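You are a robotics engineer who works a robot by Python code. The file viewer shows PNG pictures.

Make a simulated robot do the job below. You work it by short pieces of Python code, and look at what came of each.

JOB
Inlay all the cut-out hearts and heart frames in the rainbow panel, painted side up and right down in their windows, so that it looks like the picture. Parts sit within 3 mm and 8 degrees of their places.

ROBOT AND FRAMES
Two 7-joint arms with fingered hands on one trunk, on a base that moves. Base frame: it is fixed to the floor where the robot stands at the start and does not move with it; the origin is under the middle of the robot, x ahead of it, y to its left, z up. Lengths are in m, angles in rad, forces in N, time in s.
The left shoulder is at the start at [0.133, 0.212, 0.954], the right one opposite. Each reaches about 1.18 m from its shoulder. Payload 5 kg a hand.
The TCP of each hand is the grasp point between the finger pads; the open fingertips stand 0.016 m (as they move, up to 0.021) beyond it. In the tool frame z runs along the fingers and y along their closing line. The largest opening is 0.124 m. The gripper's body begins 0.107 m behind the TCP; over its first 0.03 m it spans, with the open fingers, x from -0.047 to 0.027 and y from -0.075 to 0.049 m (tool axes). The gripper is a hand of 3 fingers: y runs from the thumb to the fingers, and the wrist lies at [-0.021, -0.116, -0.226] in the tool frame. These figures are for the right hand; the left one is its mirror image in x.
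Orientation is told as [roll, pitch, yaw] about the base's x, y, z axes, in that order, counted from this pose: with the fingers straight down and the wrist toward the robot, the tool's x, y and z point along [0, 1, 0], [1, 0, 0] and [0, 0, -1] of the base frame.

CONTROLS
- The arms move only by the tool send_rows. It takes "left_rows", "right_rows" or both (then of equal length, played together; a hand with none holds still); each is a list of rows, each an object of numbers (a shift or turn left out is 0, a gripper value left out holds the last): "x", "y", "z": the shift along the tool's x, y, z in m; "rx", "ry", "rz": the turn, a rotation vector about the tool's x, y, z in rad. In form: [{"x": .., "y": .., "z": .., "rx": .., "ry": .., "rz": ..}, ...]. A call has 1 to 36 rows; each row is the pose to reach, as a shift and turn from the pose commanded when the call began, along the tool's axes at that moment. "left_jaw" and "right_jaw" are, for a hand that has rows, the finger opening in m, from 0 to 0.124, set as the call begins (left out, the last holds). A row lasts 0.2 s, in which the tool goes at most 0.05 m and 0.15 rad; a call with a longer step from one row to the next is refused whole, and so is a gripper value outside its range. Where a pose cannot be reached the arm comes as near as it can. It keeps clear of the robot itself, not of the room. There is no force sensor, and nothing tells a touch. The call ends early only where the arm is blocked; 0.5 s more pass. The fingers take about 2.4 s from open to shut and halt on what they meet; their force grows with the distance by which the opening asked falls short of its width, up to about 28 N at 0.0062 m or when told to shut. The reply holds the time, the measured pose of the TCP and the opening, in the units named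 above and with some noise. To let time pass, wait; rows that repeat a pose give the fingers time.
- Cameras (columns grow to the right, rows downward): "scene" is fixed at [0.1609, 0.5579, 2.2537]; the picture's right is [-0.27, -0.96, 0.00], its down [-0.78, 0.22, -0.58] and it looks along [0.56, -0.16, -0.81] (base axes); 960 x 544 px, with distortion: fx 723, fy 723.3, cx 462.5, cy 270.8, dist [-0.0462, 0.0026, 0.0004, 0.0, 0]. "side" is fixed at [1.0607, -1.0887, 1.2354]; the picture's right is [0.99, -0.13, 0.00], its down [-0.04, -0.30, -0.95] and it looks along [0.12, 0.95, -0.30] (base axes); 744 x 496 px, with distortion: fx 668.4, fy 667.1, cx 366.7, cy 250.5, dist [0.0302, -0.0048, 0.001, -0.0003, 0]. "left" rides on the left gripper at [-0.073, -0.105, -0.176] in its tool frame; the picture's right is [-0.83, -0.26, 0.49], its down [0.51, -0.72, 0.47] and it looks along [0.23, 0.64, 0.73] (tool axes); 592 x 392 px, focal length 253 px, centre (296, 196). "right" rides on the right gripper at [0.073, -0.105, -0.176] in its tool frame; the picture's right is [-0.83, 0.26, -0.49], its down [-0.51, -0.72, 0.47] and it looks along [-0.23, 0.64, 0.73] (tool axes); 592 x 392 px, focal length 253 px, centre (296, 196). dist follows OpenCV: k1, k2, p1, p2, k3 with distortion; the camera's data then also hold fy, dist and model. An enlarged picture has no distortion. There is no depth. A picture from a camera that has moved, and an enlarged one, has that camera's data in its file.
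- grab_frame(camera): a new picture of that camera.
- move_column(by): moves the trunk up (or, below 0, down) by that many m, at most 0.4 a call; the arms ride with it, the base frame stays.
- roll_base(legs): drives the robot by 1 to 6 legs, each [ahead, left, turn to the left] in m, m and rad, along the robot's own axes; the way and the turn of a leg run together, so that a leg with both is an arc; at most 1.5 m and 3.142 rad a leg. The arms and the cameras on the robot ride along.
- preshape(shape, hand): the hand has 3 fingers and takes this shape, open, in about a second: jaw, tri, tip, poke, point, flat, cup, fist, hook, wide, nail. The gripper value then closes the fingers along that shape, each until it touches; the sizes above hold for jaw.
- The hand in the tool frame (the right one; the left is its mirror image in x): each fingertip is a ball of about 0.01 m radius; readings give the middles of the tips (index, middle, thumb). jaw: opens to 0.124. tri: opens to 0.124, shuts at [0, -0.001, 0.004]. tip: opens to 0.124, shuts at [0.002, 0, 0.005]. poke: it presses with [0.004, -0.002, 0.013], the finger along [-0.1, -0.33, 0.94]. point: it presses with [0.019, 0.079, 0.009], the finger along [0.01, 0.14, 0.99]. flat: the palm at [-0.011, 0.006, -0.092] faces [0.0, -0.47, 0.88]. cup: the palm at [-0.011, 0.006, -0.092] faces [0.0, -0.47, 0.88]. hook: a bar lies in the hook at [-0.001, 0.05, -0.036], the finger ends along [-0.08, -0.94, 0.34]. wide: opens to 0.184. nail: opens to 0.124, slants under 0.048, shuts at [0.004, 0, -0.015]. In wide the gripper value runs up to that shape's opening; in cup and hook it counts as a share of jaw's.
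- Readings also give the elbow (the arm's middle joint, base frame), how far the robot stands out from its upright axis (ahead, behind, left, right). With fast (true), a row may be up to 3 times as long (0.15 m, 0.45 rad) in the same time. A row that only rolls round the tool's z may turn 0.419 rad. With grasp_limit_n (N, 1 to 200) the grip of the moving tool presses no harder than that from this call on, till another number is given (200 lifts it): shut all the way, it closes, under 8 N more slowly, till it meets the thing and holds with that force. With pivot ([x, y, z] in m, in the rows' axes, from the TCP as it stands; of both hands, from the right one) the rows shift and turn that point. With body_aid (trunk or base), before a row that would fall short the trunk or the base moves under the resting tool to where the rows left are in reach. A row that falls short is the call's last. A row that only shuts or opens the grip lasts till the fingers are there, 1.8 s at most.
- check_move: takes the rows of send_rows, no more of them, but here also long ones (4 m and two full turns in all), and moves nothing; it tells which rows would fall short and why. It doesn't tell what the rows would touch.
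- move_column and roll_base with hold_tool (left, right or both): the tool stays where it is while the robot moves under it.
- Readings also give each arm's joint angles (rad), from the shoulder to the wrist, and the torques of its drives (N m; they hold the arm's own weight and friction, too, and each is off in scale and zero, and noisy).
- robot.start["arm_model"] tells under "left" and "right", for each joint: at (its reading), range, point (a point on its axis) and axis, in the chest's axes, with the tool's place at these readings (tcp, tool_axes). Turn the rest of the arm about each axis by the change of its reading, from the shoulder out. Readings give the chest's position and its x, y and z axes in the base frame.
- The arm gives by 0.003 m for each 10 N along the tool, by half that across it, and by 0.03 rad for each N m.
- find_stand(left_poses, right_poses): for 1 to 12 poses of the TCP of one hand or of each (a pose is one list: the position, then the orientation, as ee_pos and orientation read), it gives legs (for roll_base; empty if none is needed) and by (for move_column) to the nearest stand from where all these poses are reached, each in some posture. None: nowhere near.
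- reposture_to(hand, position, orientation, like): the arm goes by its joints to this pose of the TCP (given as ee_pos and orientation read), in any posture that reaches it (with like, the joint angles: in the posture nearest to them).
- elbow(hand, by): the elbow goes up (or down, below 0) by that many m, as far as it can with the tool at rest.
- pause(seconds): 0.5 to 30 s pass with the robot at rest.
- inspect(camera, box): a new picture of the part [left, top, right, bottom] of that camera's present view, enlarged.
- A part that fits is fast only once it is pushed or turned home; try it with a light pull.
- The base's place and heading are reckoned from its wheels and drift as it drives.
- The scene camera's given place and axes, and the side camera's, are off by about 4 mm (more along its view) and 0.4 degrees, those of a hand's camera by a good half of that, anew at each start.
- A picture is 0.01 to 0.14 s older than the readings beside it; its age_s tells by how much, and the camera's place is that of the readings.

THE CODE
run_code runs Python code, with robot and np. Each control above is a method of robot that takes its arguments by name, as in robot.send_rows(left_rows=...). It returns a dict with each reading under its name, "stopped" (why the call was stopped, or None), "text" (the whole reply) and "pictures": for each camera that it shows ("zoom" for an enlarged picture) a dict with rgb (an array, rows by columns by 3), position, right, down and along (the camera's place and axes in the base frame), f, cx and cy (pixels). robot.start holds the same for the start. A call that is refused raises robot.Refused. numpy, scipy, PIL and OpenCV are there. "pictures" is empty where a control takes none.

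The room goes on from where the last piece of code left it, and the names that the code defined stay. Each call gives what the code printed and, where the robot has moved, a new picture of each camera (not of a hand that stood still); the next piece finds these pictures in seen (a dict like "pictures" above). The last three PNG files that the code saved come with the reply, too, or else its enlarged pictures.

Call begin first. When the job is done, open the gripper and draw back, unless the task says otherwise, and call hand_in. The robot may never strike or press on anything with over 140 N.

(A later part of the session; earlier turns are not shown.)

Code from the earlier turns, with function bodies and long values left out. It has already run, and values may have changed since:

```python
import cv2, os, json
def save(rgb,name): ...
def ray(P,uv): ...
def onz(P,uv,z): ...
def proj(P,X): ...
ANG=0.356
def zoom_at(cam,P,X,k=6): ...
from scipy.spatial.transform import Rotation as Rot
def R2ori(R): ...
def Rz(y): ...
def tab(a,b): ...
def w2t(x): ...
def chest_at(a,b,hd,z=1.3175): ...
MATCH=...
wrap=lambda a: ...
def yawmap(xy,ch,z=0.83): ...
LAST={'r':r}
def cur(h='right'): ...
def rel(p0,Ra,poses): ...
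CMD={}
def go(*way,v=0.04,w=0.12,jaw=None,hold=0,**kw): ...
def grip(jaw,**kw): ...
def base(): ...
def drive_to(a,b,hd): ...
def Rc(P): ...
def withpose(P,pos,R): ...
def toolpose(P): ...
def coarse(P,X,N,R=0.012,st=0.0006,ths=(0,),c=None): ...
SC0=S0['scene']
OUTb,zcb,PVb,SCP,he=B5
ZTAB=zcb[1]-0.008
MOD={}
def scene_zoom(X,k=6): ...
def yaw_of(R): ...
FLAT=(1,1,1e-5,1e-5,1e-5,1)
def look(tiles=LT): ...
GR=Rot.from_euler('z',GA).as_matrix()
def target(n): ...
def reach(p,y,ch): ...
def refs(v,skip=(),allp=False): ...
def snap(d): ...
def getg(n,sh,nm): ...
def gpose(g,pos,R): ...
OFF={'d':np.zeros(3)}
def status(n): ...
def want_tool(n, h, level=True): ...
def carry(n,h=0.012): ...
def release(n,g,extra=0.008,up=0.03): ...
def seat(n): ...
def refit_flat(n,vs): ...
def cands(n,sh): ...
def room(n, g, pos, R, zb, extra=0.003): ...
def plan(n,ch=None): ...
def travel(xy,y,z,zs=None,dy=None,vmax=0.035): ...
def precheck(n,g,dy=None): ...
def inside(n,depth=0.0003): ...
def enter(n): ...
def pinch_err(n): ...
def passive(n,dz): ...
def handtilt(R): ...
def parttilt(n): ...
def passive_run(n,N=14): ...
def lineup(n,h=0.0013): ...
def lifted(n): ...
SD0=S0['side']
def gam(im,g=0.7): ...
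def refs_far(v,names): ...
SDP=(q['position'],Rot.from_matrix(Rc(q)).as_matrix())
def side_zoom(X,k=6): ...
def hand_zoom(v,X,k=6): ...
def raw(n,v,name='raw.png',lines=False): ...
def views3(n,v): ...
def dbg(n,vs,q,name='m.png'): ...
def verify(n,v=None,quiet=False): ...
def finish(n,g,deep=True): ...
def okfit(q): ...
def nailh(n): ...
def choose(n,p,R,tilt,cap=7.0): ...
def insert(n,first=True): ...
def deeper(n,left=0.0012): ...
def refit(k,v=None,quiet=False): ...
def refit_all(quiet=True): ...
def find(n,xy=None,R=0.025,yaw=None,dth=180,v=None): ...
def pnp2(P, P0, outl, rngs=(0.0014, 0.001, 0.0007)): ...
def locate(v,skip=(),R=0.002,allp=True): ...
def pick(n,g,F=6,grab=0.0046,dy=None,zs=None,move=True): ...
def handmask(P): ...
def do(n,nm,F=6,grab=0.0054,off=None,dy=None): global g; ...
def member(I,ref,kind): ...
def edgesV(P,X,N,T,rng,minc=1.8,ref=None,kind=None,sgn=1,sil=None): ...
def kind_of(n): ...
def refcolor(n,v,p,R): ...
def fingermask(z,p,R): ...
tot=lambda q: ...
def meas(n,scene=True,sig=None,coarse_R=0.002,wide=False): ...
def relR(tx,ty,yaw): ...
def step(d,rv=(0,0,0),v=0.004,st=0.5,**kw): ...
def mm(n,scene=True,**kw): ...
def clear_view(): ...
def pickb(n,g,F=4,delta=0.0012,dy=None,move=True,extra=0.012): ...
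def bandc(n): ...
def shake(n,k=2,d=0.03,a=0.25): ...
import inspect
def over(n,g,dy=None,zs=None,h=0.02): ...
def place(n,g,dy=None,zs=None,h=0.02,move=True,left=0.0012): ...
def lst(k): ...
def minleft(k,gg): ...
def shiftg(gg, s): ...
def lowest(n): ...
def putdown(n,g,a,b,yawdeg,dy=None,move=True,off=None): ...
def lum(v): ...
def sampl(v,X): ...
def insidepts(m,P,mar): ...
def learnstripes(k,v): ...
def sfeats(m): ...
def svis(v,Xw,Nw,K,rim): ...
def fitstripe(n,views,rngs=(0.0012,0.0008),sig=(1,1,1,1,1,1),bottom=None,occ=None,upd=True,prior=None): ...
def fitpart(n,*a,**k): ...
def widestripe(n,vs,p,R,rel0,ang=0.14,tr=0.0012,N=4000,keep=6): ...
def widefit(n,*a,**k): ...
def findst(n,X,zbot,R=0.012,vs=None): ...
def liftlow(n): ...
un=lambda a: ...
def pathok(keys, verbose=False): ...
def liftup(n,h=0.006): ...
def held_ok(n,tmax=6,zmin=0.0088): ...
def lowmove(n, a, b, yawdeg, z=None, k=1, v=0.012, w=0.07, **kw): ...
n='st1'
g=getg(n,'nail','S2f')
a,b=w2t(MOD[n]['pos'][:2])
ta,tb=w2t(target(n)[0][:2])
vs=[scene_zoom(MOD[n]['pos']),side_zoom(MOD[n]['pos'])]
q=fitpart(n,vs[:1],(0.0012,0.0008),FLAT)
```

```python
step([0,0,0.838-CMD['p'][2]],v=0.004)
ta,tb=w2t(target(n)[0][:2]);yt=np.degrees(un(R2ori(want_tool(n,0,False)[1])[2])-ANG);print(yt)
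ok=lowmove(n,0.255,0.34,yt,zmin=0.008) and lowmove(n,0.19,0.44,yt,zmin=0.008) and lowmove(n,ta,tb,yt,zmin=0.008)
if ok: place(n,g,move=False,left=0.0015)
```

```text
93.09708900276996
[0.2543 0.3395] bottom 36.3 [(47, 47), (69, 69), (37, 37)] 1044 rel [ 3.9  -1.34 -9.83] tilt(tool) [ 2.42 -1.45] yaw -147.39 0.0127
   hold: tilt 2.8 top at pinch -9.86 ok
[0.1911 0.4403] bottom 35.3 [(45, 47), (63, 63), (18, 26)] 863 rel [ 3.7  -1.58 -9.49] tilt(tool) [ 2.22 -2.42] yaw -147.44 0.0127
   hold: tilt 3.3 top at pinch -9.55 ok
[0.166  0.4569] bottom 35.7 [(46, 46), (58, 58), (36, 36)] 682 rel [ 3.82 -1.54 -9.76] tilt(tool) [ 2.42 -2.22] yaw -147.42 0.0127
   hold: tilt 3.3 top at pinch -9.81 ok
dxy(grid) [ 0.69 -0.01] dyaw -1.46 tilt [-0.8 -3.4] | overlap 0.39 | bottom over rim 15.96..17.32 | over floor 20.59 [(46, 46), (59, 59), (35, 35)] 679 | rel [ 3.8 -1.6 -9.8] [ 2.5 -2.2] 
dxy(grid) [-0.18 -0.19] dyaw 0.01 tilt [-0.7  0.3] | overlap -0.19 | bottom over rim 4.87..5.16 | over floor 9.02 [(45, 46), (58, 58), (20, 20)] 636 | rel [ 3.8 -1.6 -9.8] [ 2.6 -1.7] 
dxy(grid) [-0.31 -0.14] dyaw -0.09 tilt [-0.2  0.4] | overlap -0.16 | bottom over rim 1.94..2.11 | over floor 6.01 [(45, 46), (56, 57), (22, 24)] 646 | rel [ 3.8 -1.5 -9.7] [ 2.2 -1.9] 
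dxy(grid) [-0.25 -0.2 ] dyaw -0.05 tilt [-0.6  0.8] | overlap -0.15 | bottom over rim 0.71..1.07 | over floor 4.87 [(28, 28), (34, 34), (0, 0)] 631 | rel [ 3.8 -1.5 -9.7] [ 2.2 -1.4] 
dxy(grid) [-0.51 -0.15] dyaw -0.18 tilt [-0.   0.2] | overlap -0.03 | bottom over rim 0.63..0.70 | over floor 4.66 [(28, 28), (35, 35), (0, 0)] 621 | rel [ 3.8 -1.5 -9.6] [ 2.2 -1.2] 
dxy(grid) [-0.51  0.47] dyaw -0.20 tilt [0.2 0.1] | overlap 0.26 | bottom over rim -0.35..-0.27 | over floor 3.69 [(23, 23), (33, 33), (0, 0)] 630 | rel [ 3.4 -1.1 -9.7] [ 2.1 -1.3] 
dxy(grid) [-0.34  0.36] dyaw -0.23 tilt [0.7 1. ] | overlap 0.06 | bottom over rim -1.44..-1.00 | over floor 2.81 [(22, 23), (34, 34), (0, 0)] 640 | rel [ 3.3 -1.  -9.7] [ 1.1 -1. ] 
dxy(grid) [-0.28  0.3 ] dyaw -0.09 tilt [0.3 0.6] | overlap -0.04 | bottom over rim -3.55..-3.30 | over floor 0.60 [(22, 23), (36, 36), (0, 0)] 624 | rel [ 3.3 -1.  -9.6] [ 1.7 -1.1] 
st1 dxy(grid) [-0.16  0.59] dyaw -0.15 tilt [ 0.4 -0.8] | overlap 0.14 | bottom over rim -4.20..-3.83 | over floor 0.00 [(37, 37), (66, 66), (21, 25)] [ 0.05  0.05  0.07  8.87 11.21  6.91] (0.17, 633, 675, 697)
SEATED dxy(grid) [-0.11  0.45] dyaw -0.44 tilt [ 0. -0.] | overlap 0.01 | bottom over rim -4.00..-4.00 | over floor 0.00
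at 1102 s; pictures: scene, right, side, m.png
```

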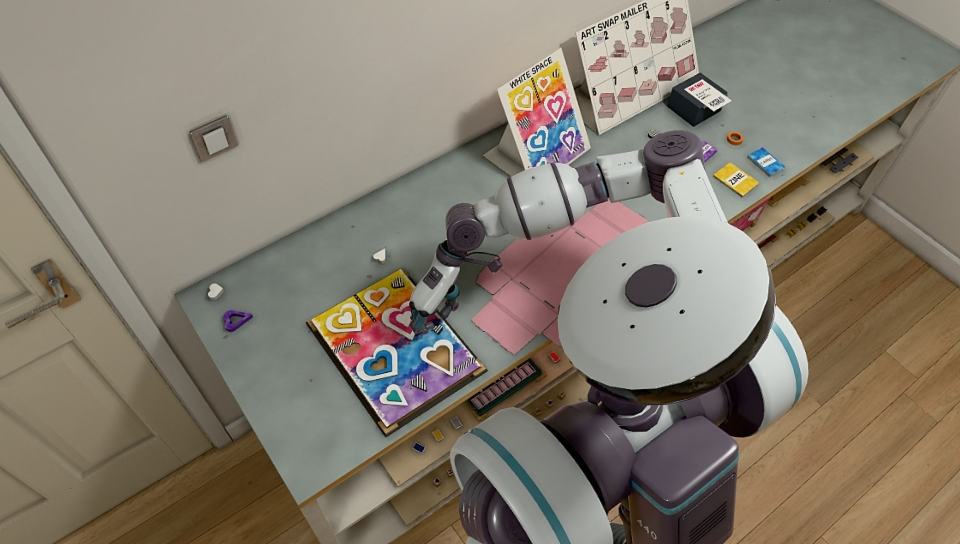

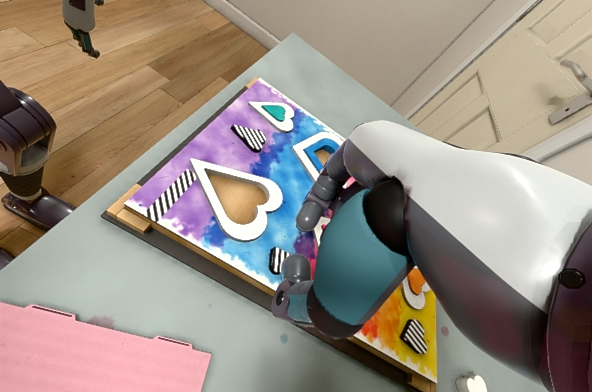

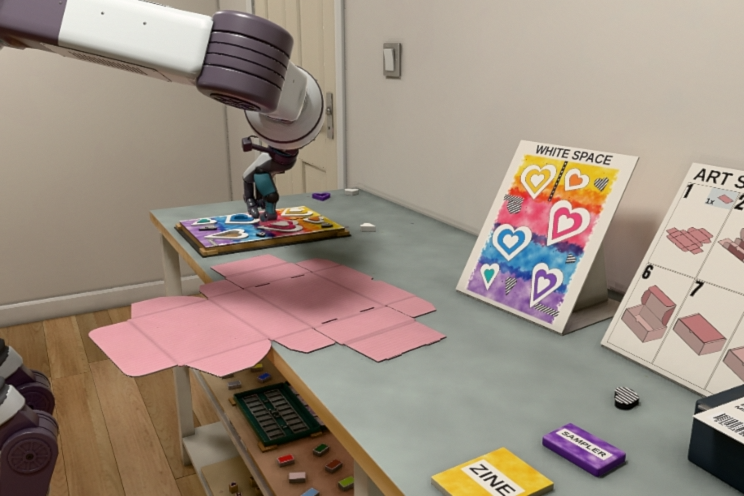

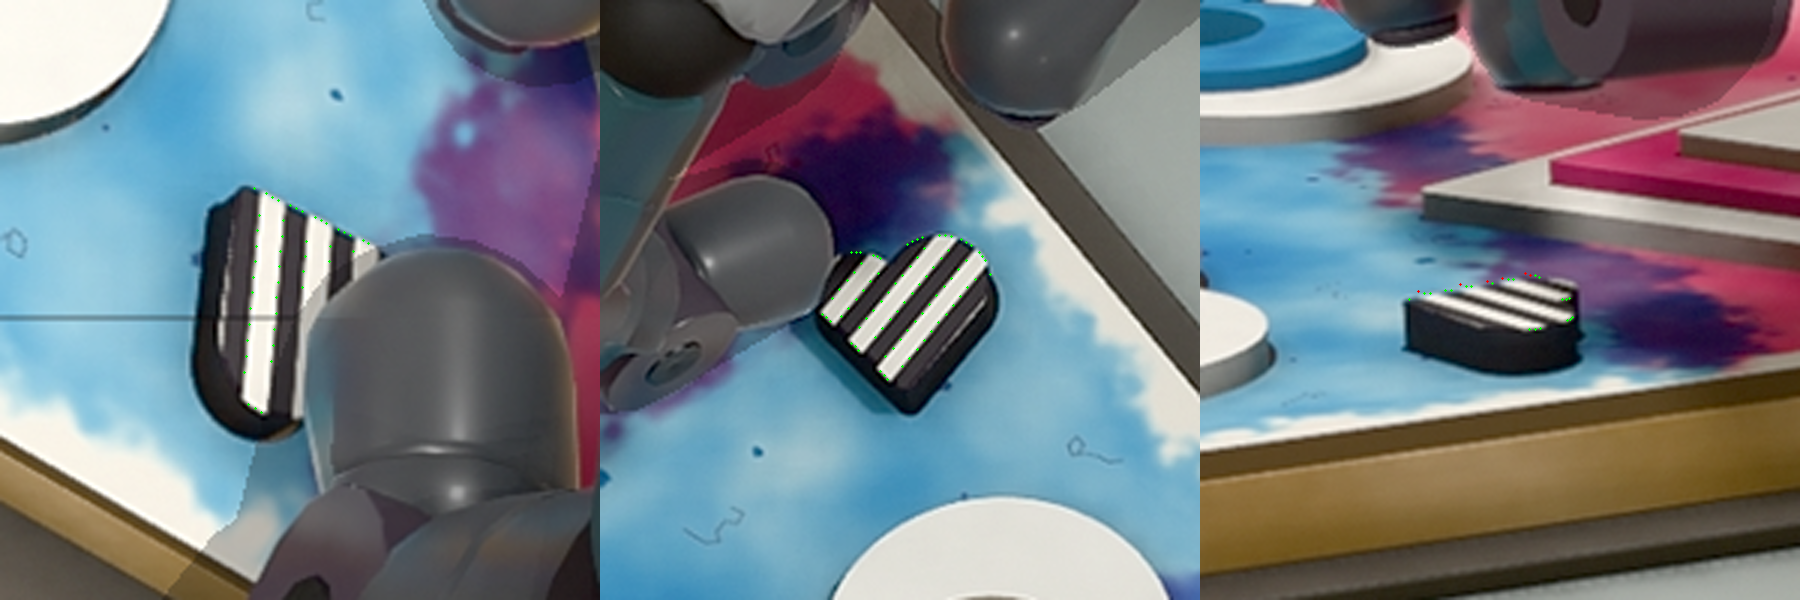

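```python
step([0,0,0.03],v=0.01)
X=MOD['st4']['pos'];z=zoom_at('scene',SC0,X,3);z=withpose(z,*SCP)
def grid(z,a0,a1,b0,b1,st=0.05,h=ZTAB):
    im=gam(z['rgb']).copy()
    for a in np.arange(a0,a1+1e-6,st):
        for b in np.arange(b0,b1+1e-6,st):
            u=proj(z,np.r_[tab(a,b),h])[0].astype(int);cv2.circle(im,tuple(int(t) for t in u),2,(255,0,0),-1)
            if abs(a*10-round(a*10))<1e-6 and abs(b*10-round(b*10))<1e-6: cv2.putText(im,'%.1f,%.1f'%(a,b),(int(u[0])+3,int(u[1])-3),0,0.4,(0,0,255),1)
    return im
save(cv2.resize(grid(z,0.1,0.6,0.8,1.7),None,fx=1.6,fy=1.6,interpolation=cv2.INTER_CUBIC),'a.png')
for k in ['st4','purple','wh1','wh3']:
    print(k,w2t(MOD[k]['pos'][:2]))
    for gg in cands(k,'nail'):
        c0,y0=gpose(gg,MOD[k]['pos'],MOD[k]['R']);c1,y1=gpose(gg,*target(k));print('   ',gg['name'],'%.0f -> %.0f'%(np.degrees(wrap(y0-ANG)),np.degrees(wrap(y1-ANG))),'w %.1f com %.1f'%(gg['width']*1000,gg['com']*1000))
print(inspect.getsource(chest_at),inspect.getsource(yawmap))
```

```text
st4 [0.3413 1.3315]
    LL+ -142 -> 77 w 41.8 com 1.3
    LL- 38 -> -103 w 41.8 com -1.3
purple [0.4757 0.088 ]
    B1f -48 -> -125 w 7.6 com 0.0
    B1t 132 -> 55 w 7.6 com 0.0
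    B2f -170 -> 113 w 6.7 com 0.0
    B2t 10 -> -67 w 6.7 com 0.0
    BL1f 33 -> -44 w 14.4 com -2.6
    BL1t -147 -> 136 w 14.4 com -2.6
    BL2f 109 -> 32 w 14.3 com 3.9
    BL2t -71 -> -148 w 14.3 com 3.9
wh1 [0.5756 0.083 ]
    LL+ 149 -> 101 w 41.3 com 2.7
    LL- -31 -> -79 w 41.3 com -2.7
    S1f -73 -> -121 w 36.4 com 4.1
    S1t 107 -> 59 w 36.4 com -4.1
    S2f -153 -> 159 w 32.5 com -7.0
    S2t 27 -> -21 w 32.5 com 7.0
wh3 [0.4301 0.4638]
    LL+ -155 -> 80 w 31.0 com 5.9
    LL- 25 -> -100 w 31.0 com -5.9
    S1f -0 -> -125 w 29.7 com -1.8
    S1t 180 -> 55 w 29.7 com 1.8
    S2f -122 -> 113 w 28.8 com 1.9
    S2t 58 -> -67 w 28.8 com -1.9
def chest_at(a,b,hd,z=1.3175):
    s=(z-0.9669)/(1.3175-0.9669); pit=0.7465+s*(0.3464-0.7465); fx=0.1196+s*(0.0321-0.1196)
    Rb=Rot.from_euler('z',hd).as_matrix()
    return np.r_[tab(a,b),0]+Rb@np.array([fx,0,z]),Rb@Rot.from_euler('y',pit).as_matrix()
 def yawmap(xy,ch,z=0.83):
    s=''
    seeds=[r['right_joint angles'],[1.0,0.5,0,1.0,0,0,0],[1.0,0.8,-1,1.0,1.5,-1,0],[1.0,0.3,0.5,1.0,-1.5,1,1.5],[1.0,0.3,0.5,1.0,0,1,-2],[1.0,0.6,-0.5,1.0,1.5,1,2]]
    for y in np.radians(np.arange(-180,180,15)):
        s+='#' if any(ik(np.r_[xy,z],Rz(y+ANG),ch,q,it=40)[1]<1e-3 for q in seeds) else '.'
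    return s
at 1103 s; pictures: scene, right, side, a.png
```

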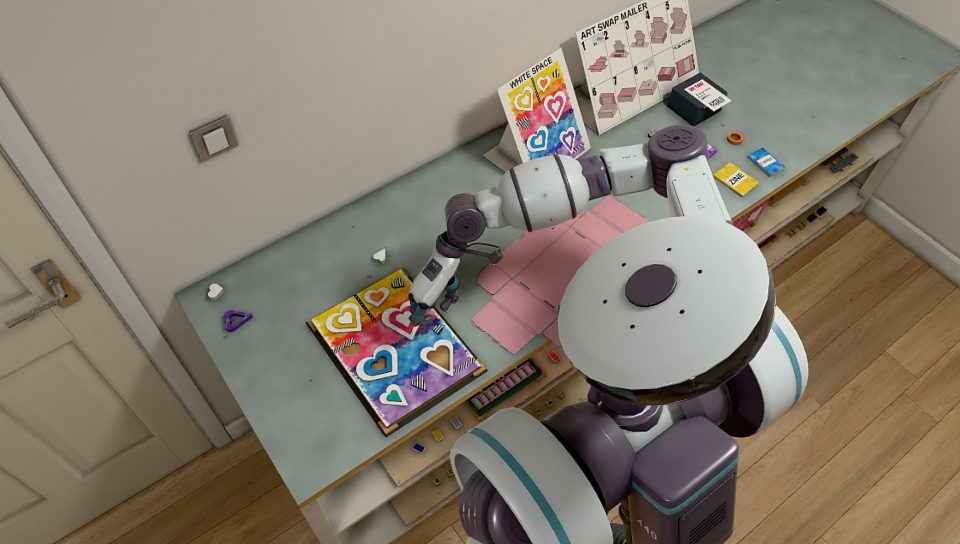

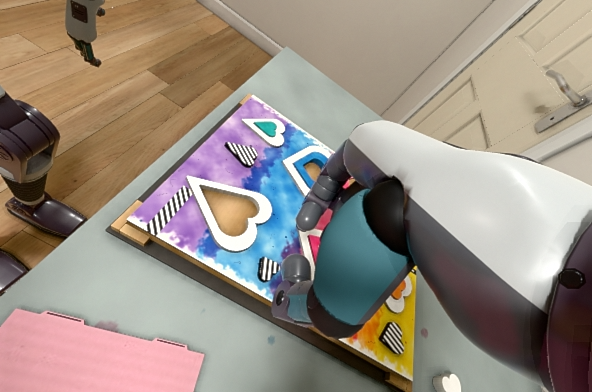

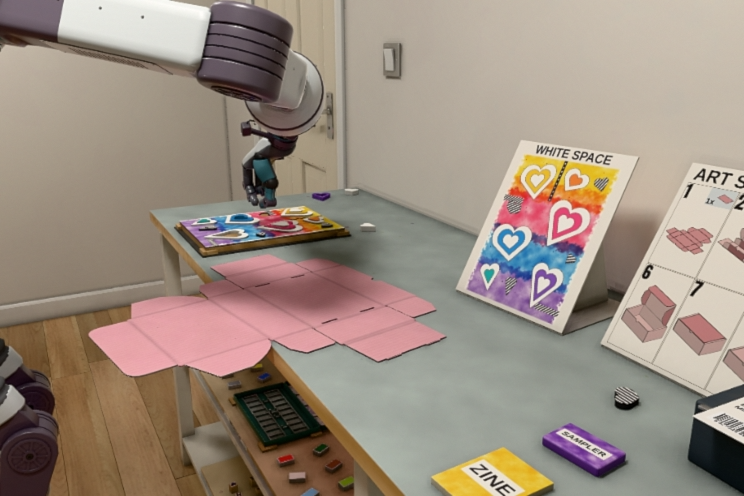

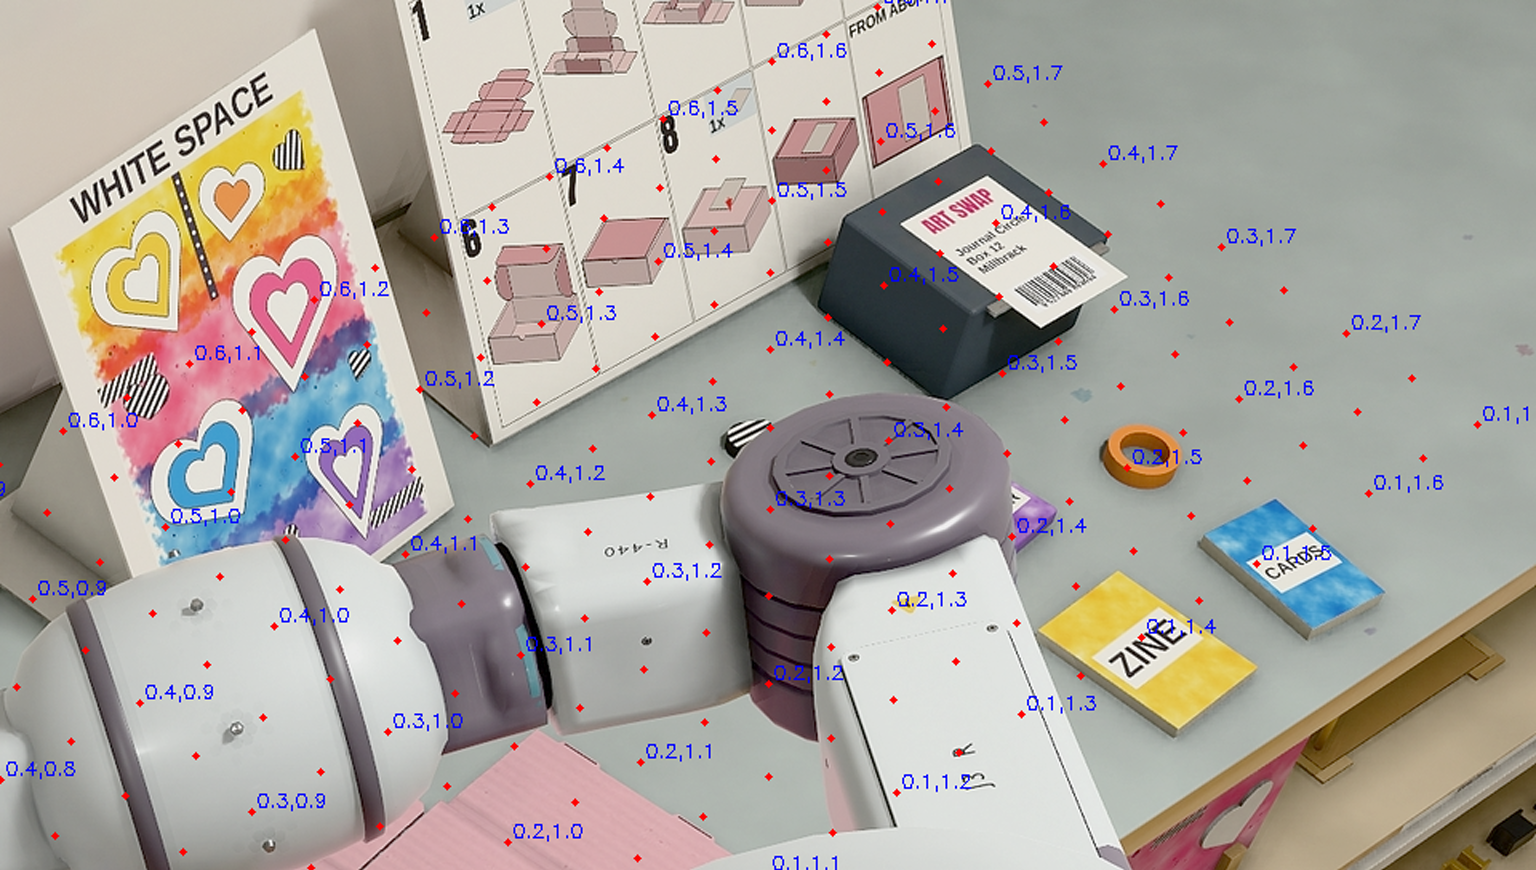

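```python
def tst(ch,items):
    o=[]
    for k,nm in items:
        gg=getg(k,'nail',nm);c0,y0=gpose(gg,MOD[k]['pos'],MOD[k]['R']);q=reach(np.r_[c0,0.80],y0,ch);q2=reach(np.r_[c0,0.85],y0,ch)
        o.append('%s/%s:%s'%(k,nm,'-' if q is None or q2 is None else 'q4=%.2f,q6=%.2f'%(q[3],q[5])))
    return '  '.join(o)
it=[('st4','LL-'),('purple','BL1f'),('purple','BL2f'),('wh1','S1t'),('wh1','S2t'),('wh1','LL-')]
for z in (1.3175,1.25,1.2,1.15,1.1): print(z,tst(chest_at(-0.42,0.43,0.336,z),it))
for a,b,hd in ((-0.42,0.2,0.336),(-0.36,0.2,0.336),(-0.36,0.1,0.336),(-0.33,0.2,0.5)):
    for z in (1.3175,1.22): print(a,b,hd,z,tst(chest_at(a,b,hd,z),it[1:]))
print(base(),w2t(base()[:2]),w2t(np.array(LAST['r']['left_ee_pos'][:2])))
```

```text
1.3175 st4/LL-:-  purple/BL1f:-  purple/BL2f:-  wh1/S1t:-  wh1/S2t:-  wh1/LL-:-
1.25 st4/LL-:-  purple/BL1f:-  purple/BL2f:-  wh1/S1t:-  wh1/S2t:-  wh1/LL-:-
1.2 st4/LL-:-  purple/BL1f:-  purple/BL2f:-  wh1/S1t:-  wh1/S2t:-  wh1/LL-:-
1.15 st4/LL-:-  purple/BL1f:q4=0.64,q6=-0.94  purple/BL2f:-  wh1/S1t:-  wh1/S2t:-  wh1/LL-:-
1.1 st4/LL-:-  purple/BL1f:q4=0.76,q6=-1.03  purple/BL2f:-  wh1/S1t:-  wh1/S2t:-  wh1/LL-:-
-0.42 0.2 0.336 1.3175 purple/BL1f:q4=0.81,q6=-0.72  purple/BL2f:-  wh1/S1t:-  wh1/S2t:-  wh1/LL-:-
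-0.42 0.2 0.336 1.22 purple/BL1f:q4=1.09,q6=-0.89  purple/BL2f:-  wh1/S1t:-  wh1/S2t:q4=0.65,q6=-0.82  wh1/LL-:q4=0.45,q6=-1.25
-0.36 0.2 0.336 1.3175 purple/BL1f:q4=1.11,q6=-0.79  purple/BL2f:q4=0.32,q6=-1.29  wh1/S1t:-  wh1/S2t:q4=0.72,q6=-0.72  wh1/LL-:q4=0.53,q6=-1.21
-0.36 0.2 0.336 1.22 purple/BL1f:q4=1.33,q6=-0.95  purple/BL2f:q4=0.82,q6=-1.28  wh1/S1t:-  wh1/S2t:q4=1.02,q6=-0.89  wh1/LL-:q4=0.90,q6=-1.47
-0.36 0.1 0.336 1.3175 purple/BL1f:q4=1.22,q6=-0.76  purple/BL2f:q4=0.62,q6=-1.29  wh1/S1t:-  wh1/S2t:q4=0.87,q6=-0.72  wh1/LL-:q4=0.83,q6=-1.27
-0.36 0.1 0.336 1.22 purple/BL1f:q4=1.43,q6=-0.92  purple/BL2f:q4=0.96,q6=-1.31  wh1/S1t:-  wh1/S2t:q4=1.14,q6=-0.88  wh1/LL-:q4=1.10,q6=-1.48
-0.33 0.2 0.5 1.3175 purple/BL1f:q4=1.36,q6=-0.84  purple/BL2f:q4=0.91,q6=-1.15  wh1/S1t:-  wh1/S2t:q4=1.08,q6=-0.79  wh1/LL-:q4=0.97,q6=-1.42
-0.33 0.2 0.5 1.22 purple/BL1f:q4=1.55,q6=-1.00  purple/BL2f:q4=1.16,q6=-1.19  wh1/S1t:q4=0.59,q6=-1.33  wh1/S2t:q4=1.30,q6=-0.95  wh1/LL-:q4=1.21,q6=-1.61
[0.4504 0.2045 0.336 ] [-0.419   0.4287] [-0.5506 -0.0773]
at 1103 s; pictures: none, as the robot has not moved
```

```python
SDw=withpose(SD0,*SDP)
for u in [(90,332),(128,375),(158,374),(250,372),(132,303),(200,297),(272,340)]: print(u,w2t(onz(SDw,np.array([u],float),ZTAB+0.003)[0][:2]).round(3))
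for u in [(0,180),(0,250),(0,300),(50,385),(35,430),(20,345)]:
    d=ray(SDw,[u])[0];o=SDw['position'];f=lambda t:w2t((o+t*d)[:2]);o2=f(0);d2=f(1)-o2
    print(u,[(b,f((b-o2[1])/d2[1])[0].round(3),(o+d*(b-o2[1])/d2[1])[2].round(3)) for b in (0.3,0.55)])
for a,b in ((-0.56,0.75),(-0.56,0.85),(-0.56,0.95)):
    ch=chest_at(a,b,0.336);print(a,b,tst(ch,[('st4','LL-')]),[(aa,bb,y,(lambda q:None if q is None else q[3].round(2))(reach(np.r_[tab(aa,bb),0.81],ANG+np.radians(y),ch))) for aa,bb,y in ((0.3,0.62,38),(0.3,0.62,-40),(0.25,0.6,0),(0.25,0.6,-60))])
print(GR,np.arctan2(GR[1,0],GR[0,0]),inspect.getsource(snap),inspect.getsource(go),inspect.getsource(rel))
```

```text
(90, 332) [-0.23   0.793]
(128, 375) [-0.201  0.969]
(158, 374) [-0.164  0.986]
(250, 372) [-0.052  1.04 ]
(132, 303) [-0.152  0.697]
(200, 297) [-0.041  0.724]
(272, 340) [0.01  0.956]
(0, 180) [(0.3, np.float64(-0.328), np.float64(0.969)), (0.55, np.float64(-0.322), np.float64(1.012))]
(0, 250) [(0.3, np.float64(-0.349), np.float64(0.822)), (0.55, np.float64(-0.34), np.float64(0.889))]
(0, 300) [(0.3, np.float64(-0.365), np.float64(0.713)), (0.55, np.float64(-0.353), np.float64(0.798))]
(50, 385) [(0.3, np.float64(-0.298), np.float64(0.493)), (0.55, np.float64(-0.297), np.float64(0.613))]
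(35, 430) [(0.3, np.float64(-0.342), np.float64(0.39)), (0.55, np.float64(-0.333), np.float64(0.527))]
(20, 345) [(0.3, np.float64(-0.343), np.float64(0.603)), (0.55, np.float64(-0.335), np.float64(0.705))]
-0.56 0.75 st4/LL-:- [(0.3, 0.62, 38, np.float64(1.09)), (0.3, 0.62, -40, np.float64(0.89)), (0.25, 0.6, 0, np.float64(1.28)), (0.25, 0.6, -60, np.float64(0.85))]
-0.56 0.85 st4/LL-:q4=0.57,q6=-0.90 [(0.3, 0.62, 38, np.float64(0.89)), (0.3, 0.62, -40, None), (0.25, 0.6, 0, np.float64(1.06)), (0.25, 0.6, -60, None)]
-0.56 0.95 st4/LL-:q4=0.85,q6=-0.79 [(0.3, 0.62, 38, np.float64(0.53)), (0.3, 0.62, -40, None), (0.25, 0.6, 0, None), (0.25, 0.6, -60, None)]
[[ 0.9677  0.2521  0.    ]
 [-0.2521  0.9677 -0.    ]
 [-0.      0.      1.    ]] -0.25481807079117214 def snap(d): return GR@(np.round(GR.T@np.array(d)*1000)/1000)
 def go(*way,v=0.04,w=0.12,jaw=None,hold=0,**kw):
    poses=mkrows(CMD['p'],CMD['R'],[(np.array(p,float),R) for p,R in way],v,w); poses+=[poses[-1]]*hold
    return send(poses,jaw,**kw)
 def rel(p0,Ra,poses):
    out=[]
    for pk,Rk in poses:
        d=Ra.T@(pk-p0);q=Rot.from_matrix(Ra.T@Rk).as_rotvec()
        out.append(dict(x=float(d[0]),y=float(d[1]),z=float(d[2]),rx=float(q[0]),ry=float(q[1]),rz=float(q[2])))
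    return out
at 1103 s; pictures: none, as the robot has not moved
```

```python
ch=chest_at(-0.47,0.85,0.336);print(tst(ch,[('st4','LL-')]),[(aa,bb,y,(lambda q:None if q is None else q[3].round(2))(reach(np.r_[tab(aa,bb),0.81],ANG+np.radians(y),ch))) for aa,bb,y in ((0.3,0.58,38),(0.3,0.58,-20),(0.3,0.58,-40))])
travel(tab(0.15,0.40),ANG+np.radians(38),0.90,zs=0.90)
r=drive_to(-0.47,0.43,base()[2]);print(r['stopped'],base())
r=drive_to(-0.47,0.85,base()[2]);print(r['stopped'],base(),w2t(base()[:2]),r['right_ee_pos'],r['right_orientation'])
```

```text
st4/LL-:q4=1.08,q6=-0.75 [(0.3, 0.58, 38, np.float64(1.18)), (0.3, 0.58, -20, np.float64(1.04)), (0.3, 0.58, -40, np.float64(0.85))]
None [0.4002 0.1806 0.343 ]
None [ 0.5517 -0.2101  0.343 ] [-0.4686  0.8527] [1.0768, 0.0159, 0.8995] [-0.002, 0.001, 1.017]
at 1114 s; pictures: scene, right, left, side
```

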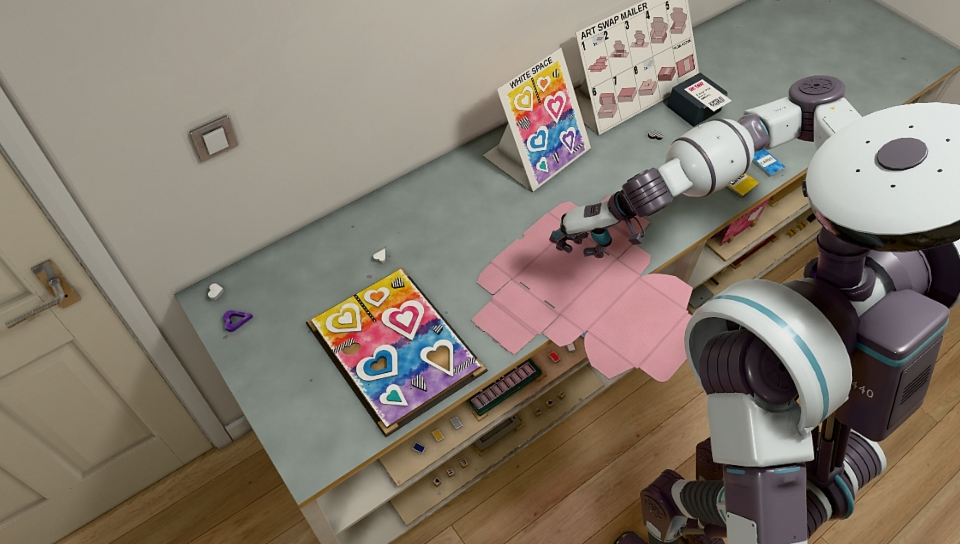

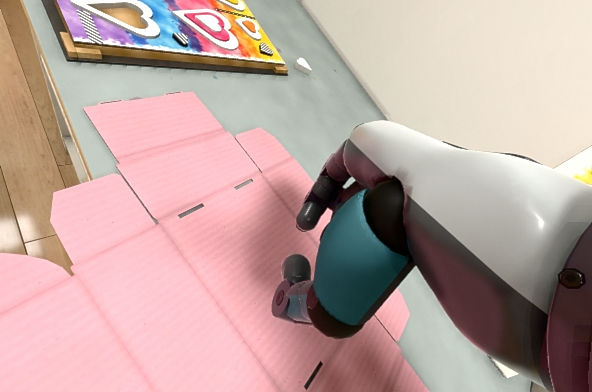

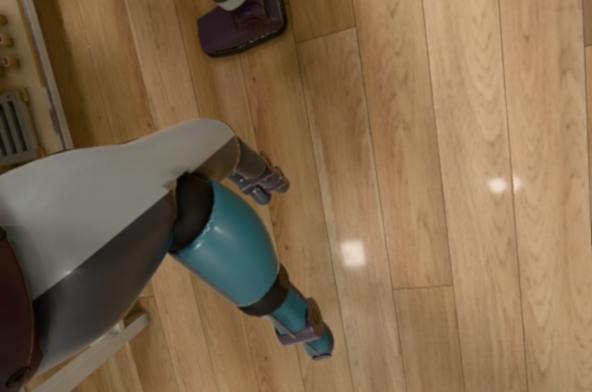

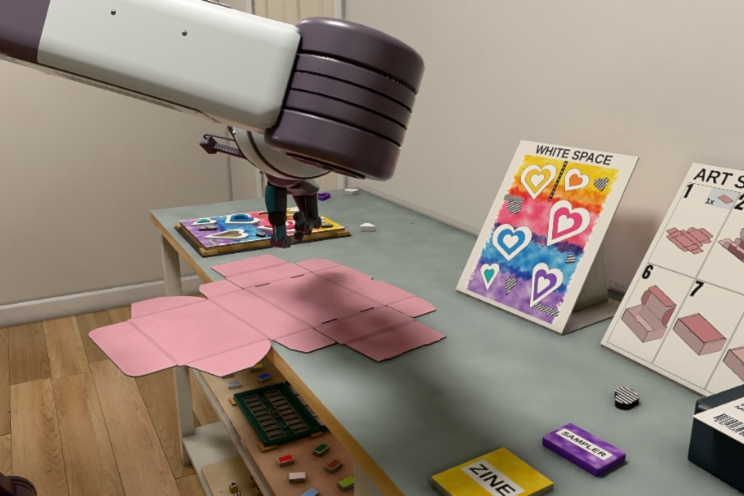

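```python
def relocate(Rs=0.02):
    v=look();o=None
    v0=withpose(v,v['position']+OFF['d'],Rc(v));o=refs(v0,(),True)
    X=np.vstack([a[0] for a in o]);N=np.vstack([a[1] for a in o]);st=max(1,len(X)//250);b=coarse(v0,X[::st],N[::st],Rs,0.001)
    OFF['d']=OFF['d']-b[1];v=locate(v);p,R=toolpose(v)
    print('relocated',v['fit'],(OFF['d']*1000).round(1),'rot err deg',np.degrees(Rot.from_matrix(R@v['rep'][1].T).as_rotvec()).round(2));return v
CMD['R']=Rz(R2ori(CMD['R'])[2]);OFF['d']=np.array([0,0.001,0.0004])
travel(tab(0.28,0.60),ANG+np.radians(60),0.86,zs=0.9);v=relocate();v=locate(look());print(v['fit'],OFF['d']*1000)
OFFR=OFF['d'].copy()
```

```text
relocated (0.2, 1670, 1839, 1851) [-1.3  9.3 -0.3] rot err deg [0.05 0.04 0.05]
(0.19, 1685, 1838, 1854) [-1.3254  9.3227 -0.3004]
at 1120 s; pictures: scene, right, side, 4615_zoom.png, 4616_zoom.png, 4617_zoom.png
```

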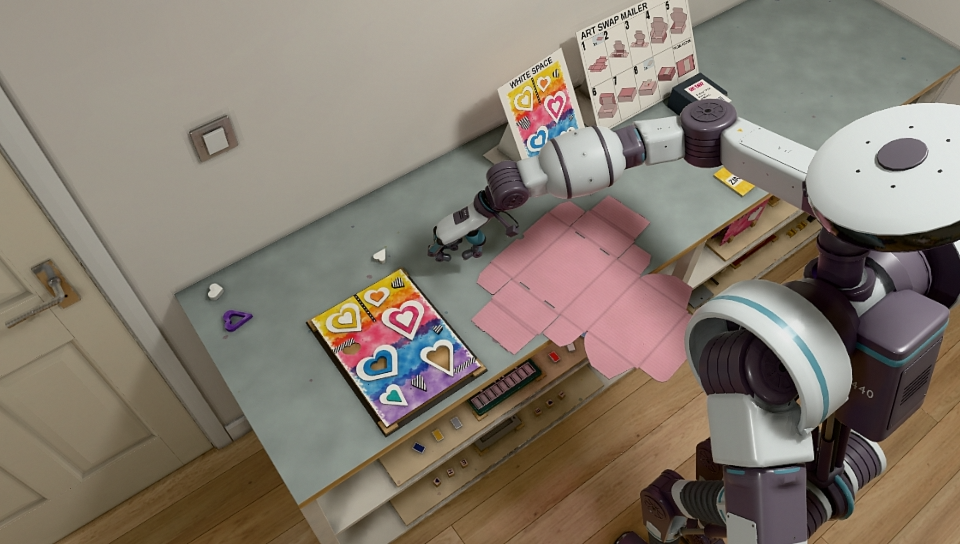

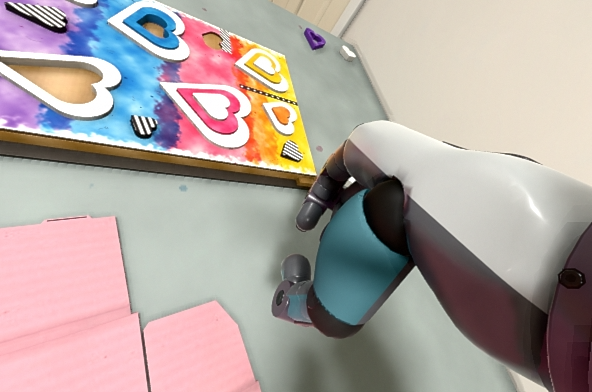

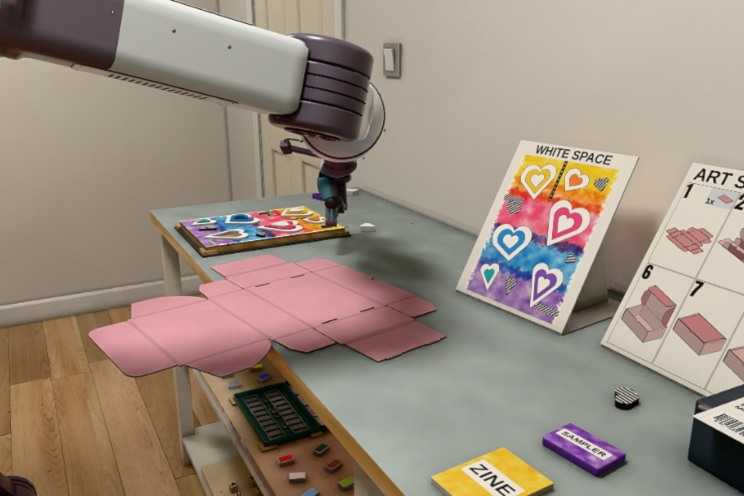

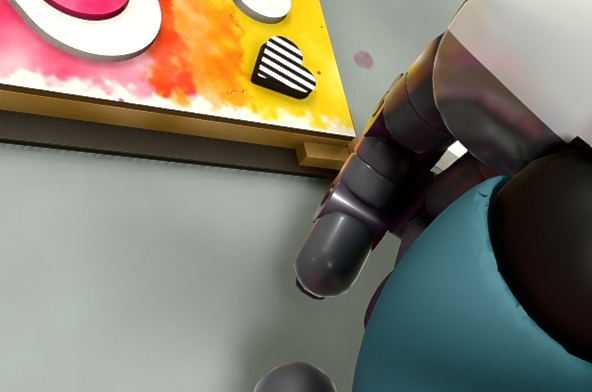

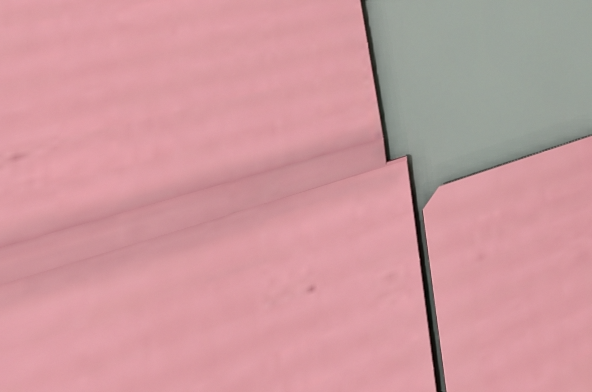

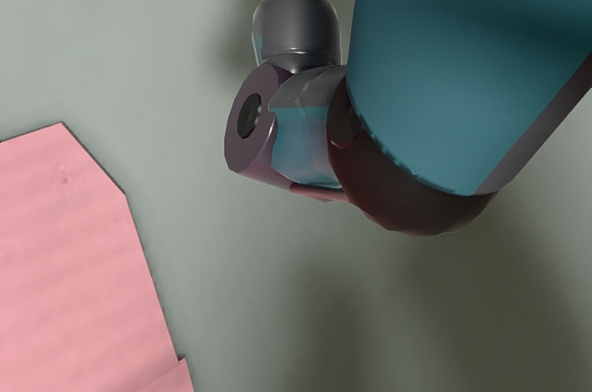

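```python
n='st4';m=MOD[n];g=getg(n,'nail','LL-');c,y=gpose(g,m['pos'],m['R']);grip(0.048)
travel(tab(0.26,1.25),y,0.87,zs=0.87);travel(c-OFF['d'][:2],y,0.84,zs=0.86)
def selfloc(n,R=0.012):
    m=MOD[n];p0,Ra=m['pos'].copy(),m['R'].copy();v=look();v0=withpose(v,v['position']+OFF['d'],Rc(v))
    if 'stripe' in m: findst(n,p0,ZTAB,R=R,vs=[v0])
    else: find(n,p0[:2],R=R,dth=8,v=v0)
    m['pos'][2]=p0[2];m['R']=Rot.from_euler('z',yaw_of(m['R'])).as_matrix()
    qz=fitpart(n,[v0],(0.001,0.0007),(1,1,1,1e-5,1e-5,1),bottom=True,upd=False)
    q=fitpart(n,[v0],(0.001,0.0007),FLAT,bottom=True);dbg(n,[v0],q)
    d=p0-m['pos'];OFF['d']=OFF['d']+np.r_[d[:2],0];print('selfloc',q['good'],'shift',(d*1000).round(1),'dyaw %.2f'%np.degrees(wrap(yaw_of(m['R'])-yaw_of(Ra))),'free z %.2f +- %.2f'%(qz['x'][2]*1000,qz['sd'][2]),qz['good'],OFF['d']*1000);m['pos']=p0
OFF['d'][2]=0.0002;selfloc(n)
```

```text
found st4 pos [1480.22 -381.01] top-tab 8.85 tilt [-0.74 -0.  ] yaw 155.31 [(130, 130)]
selfloc [(129, 129)] shift [-2.   4.6  0. ] dyaw -0.08 free z -0.69 +- 0.43 [(131, 131)] [-3.3592 13.9473  0.2   ]
at 1132 s; pictures: scene, right, side, m.png
```

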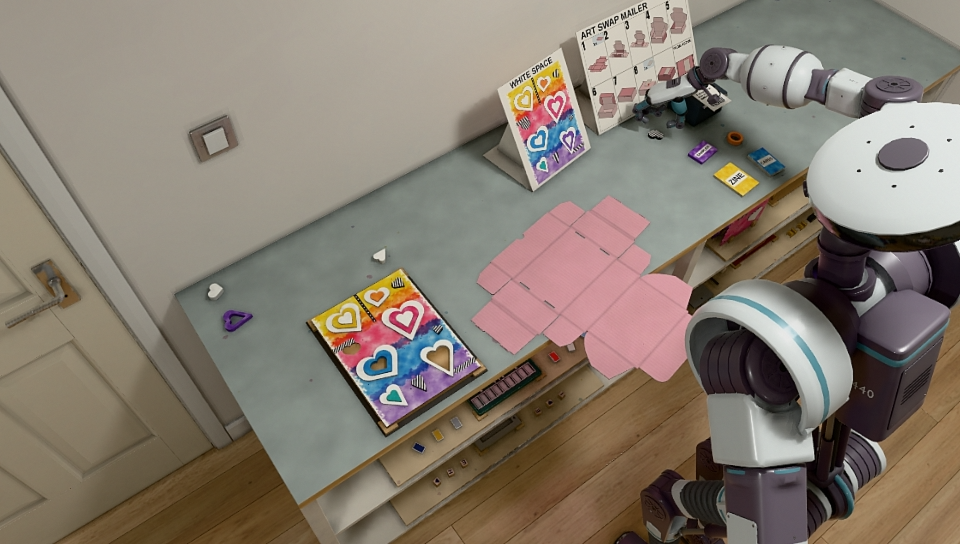

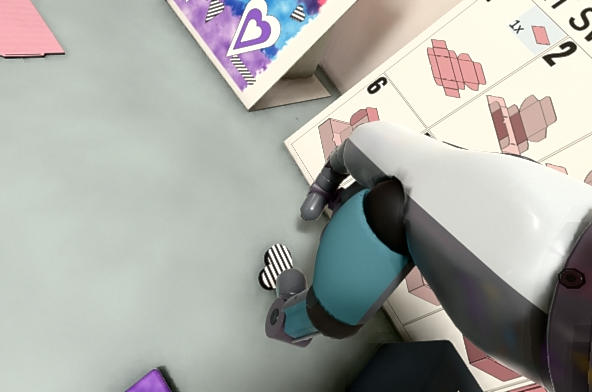

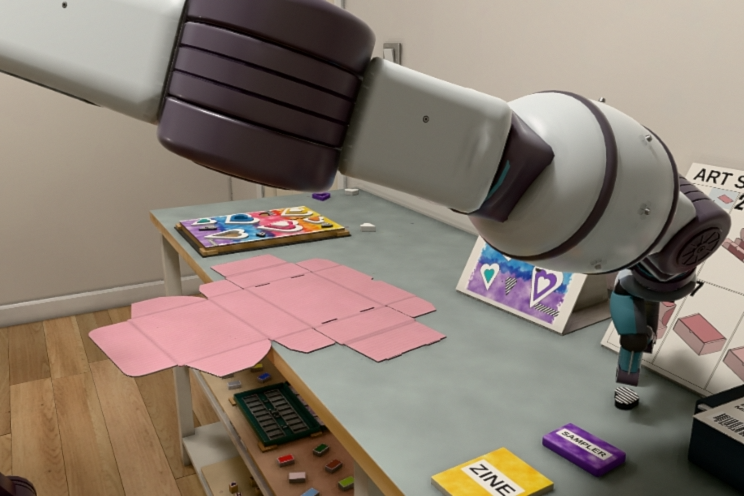

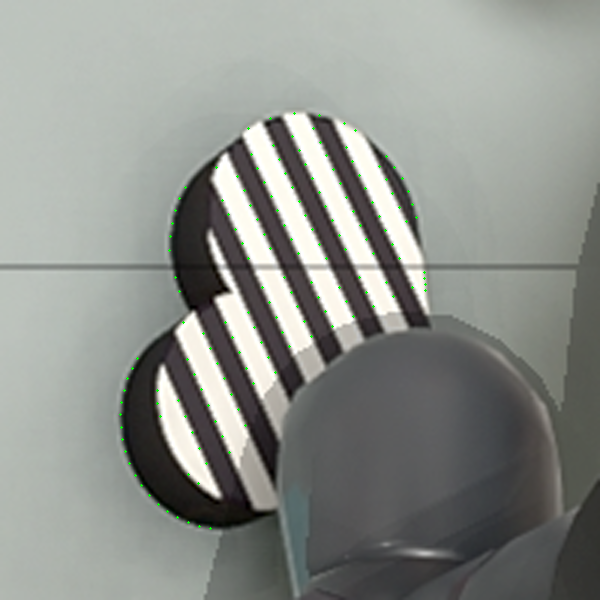

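```python
SDP0=globals().get('SDP0',SDP);p0,Ra=m['pos'].copy(),m['R'].copy()
p,Rr=cur();sd=fingermask(side_zoom(p0,3),p+OFF['d'],Rr);findst(n,p0,ZTAB,R=0.008,vs=[sd]);m['pos'][2]=p0[2];m['R']=Ra.copy();q=fitpart(n,[sd],(0.001,0.0007),(1,1,1e-5,1e-5,1e-5,0.01));d=p0-m['pos'];print(q['good'],d*1000)
m['pos'],m['R']=p0,Ra;SDP=(SDP0[0]+d,SDP0[1])
pick(n,g,F=7,grab=0.006,zs=0.84);held_ok(n)
```

```text
found st4 pos [1479.04 -375.17] top-tab 8.60 tilt [-0.03 -0.04] yaw 155.56 [(185, 186)]
[(184, 184)] [-0.1076  0.6355  0.0001]
seen (0, 0, 0, 0) ([(143, 154), (196, 198), (65, 69)], array([-0.2, -0.2,  4.2])) [-3.4 13.9  0.4]
over (0, 0, 0, 0) [ 0.  -0.4  2.6] [-3.4 13.9  0.4]
grab depth 6.4
grip 0.0332 of 0.0418
pos [1477.48 -376.47] top-tab 9.36 tilt [ 0.14 -0.39] yaw 154.88 [(0, 1), (175, 175), (1, 1)] rel [  3.07   0.97 -10.12] tilt(tool) [-0.29 -0.23] yaw -6.30
pos [1475.66 -375.63] top-tab 14.46 tilt [0.49 1.41] yaw 154.68 [(5, 9), (153, 154), (0, 0)] rel [  4.89   2.35 -10.65] tilt(tool) [0.31 1.4 ] yaw -6.03 0.0328
   hold: tilt 1.4 top at pinch -10.71 ok
at 1141 s; pictures: scene, right, side, pick.png
```

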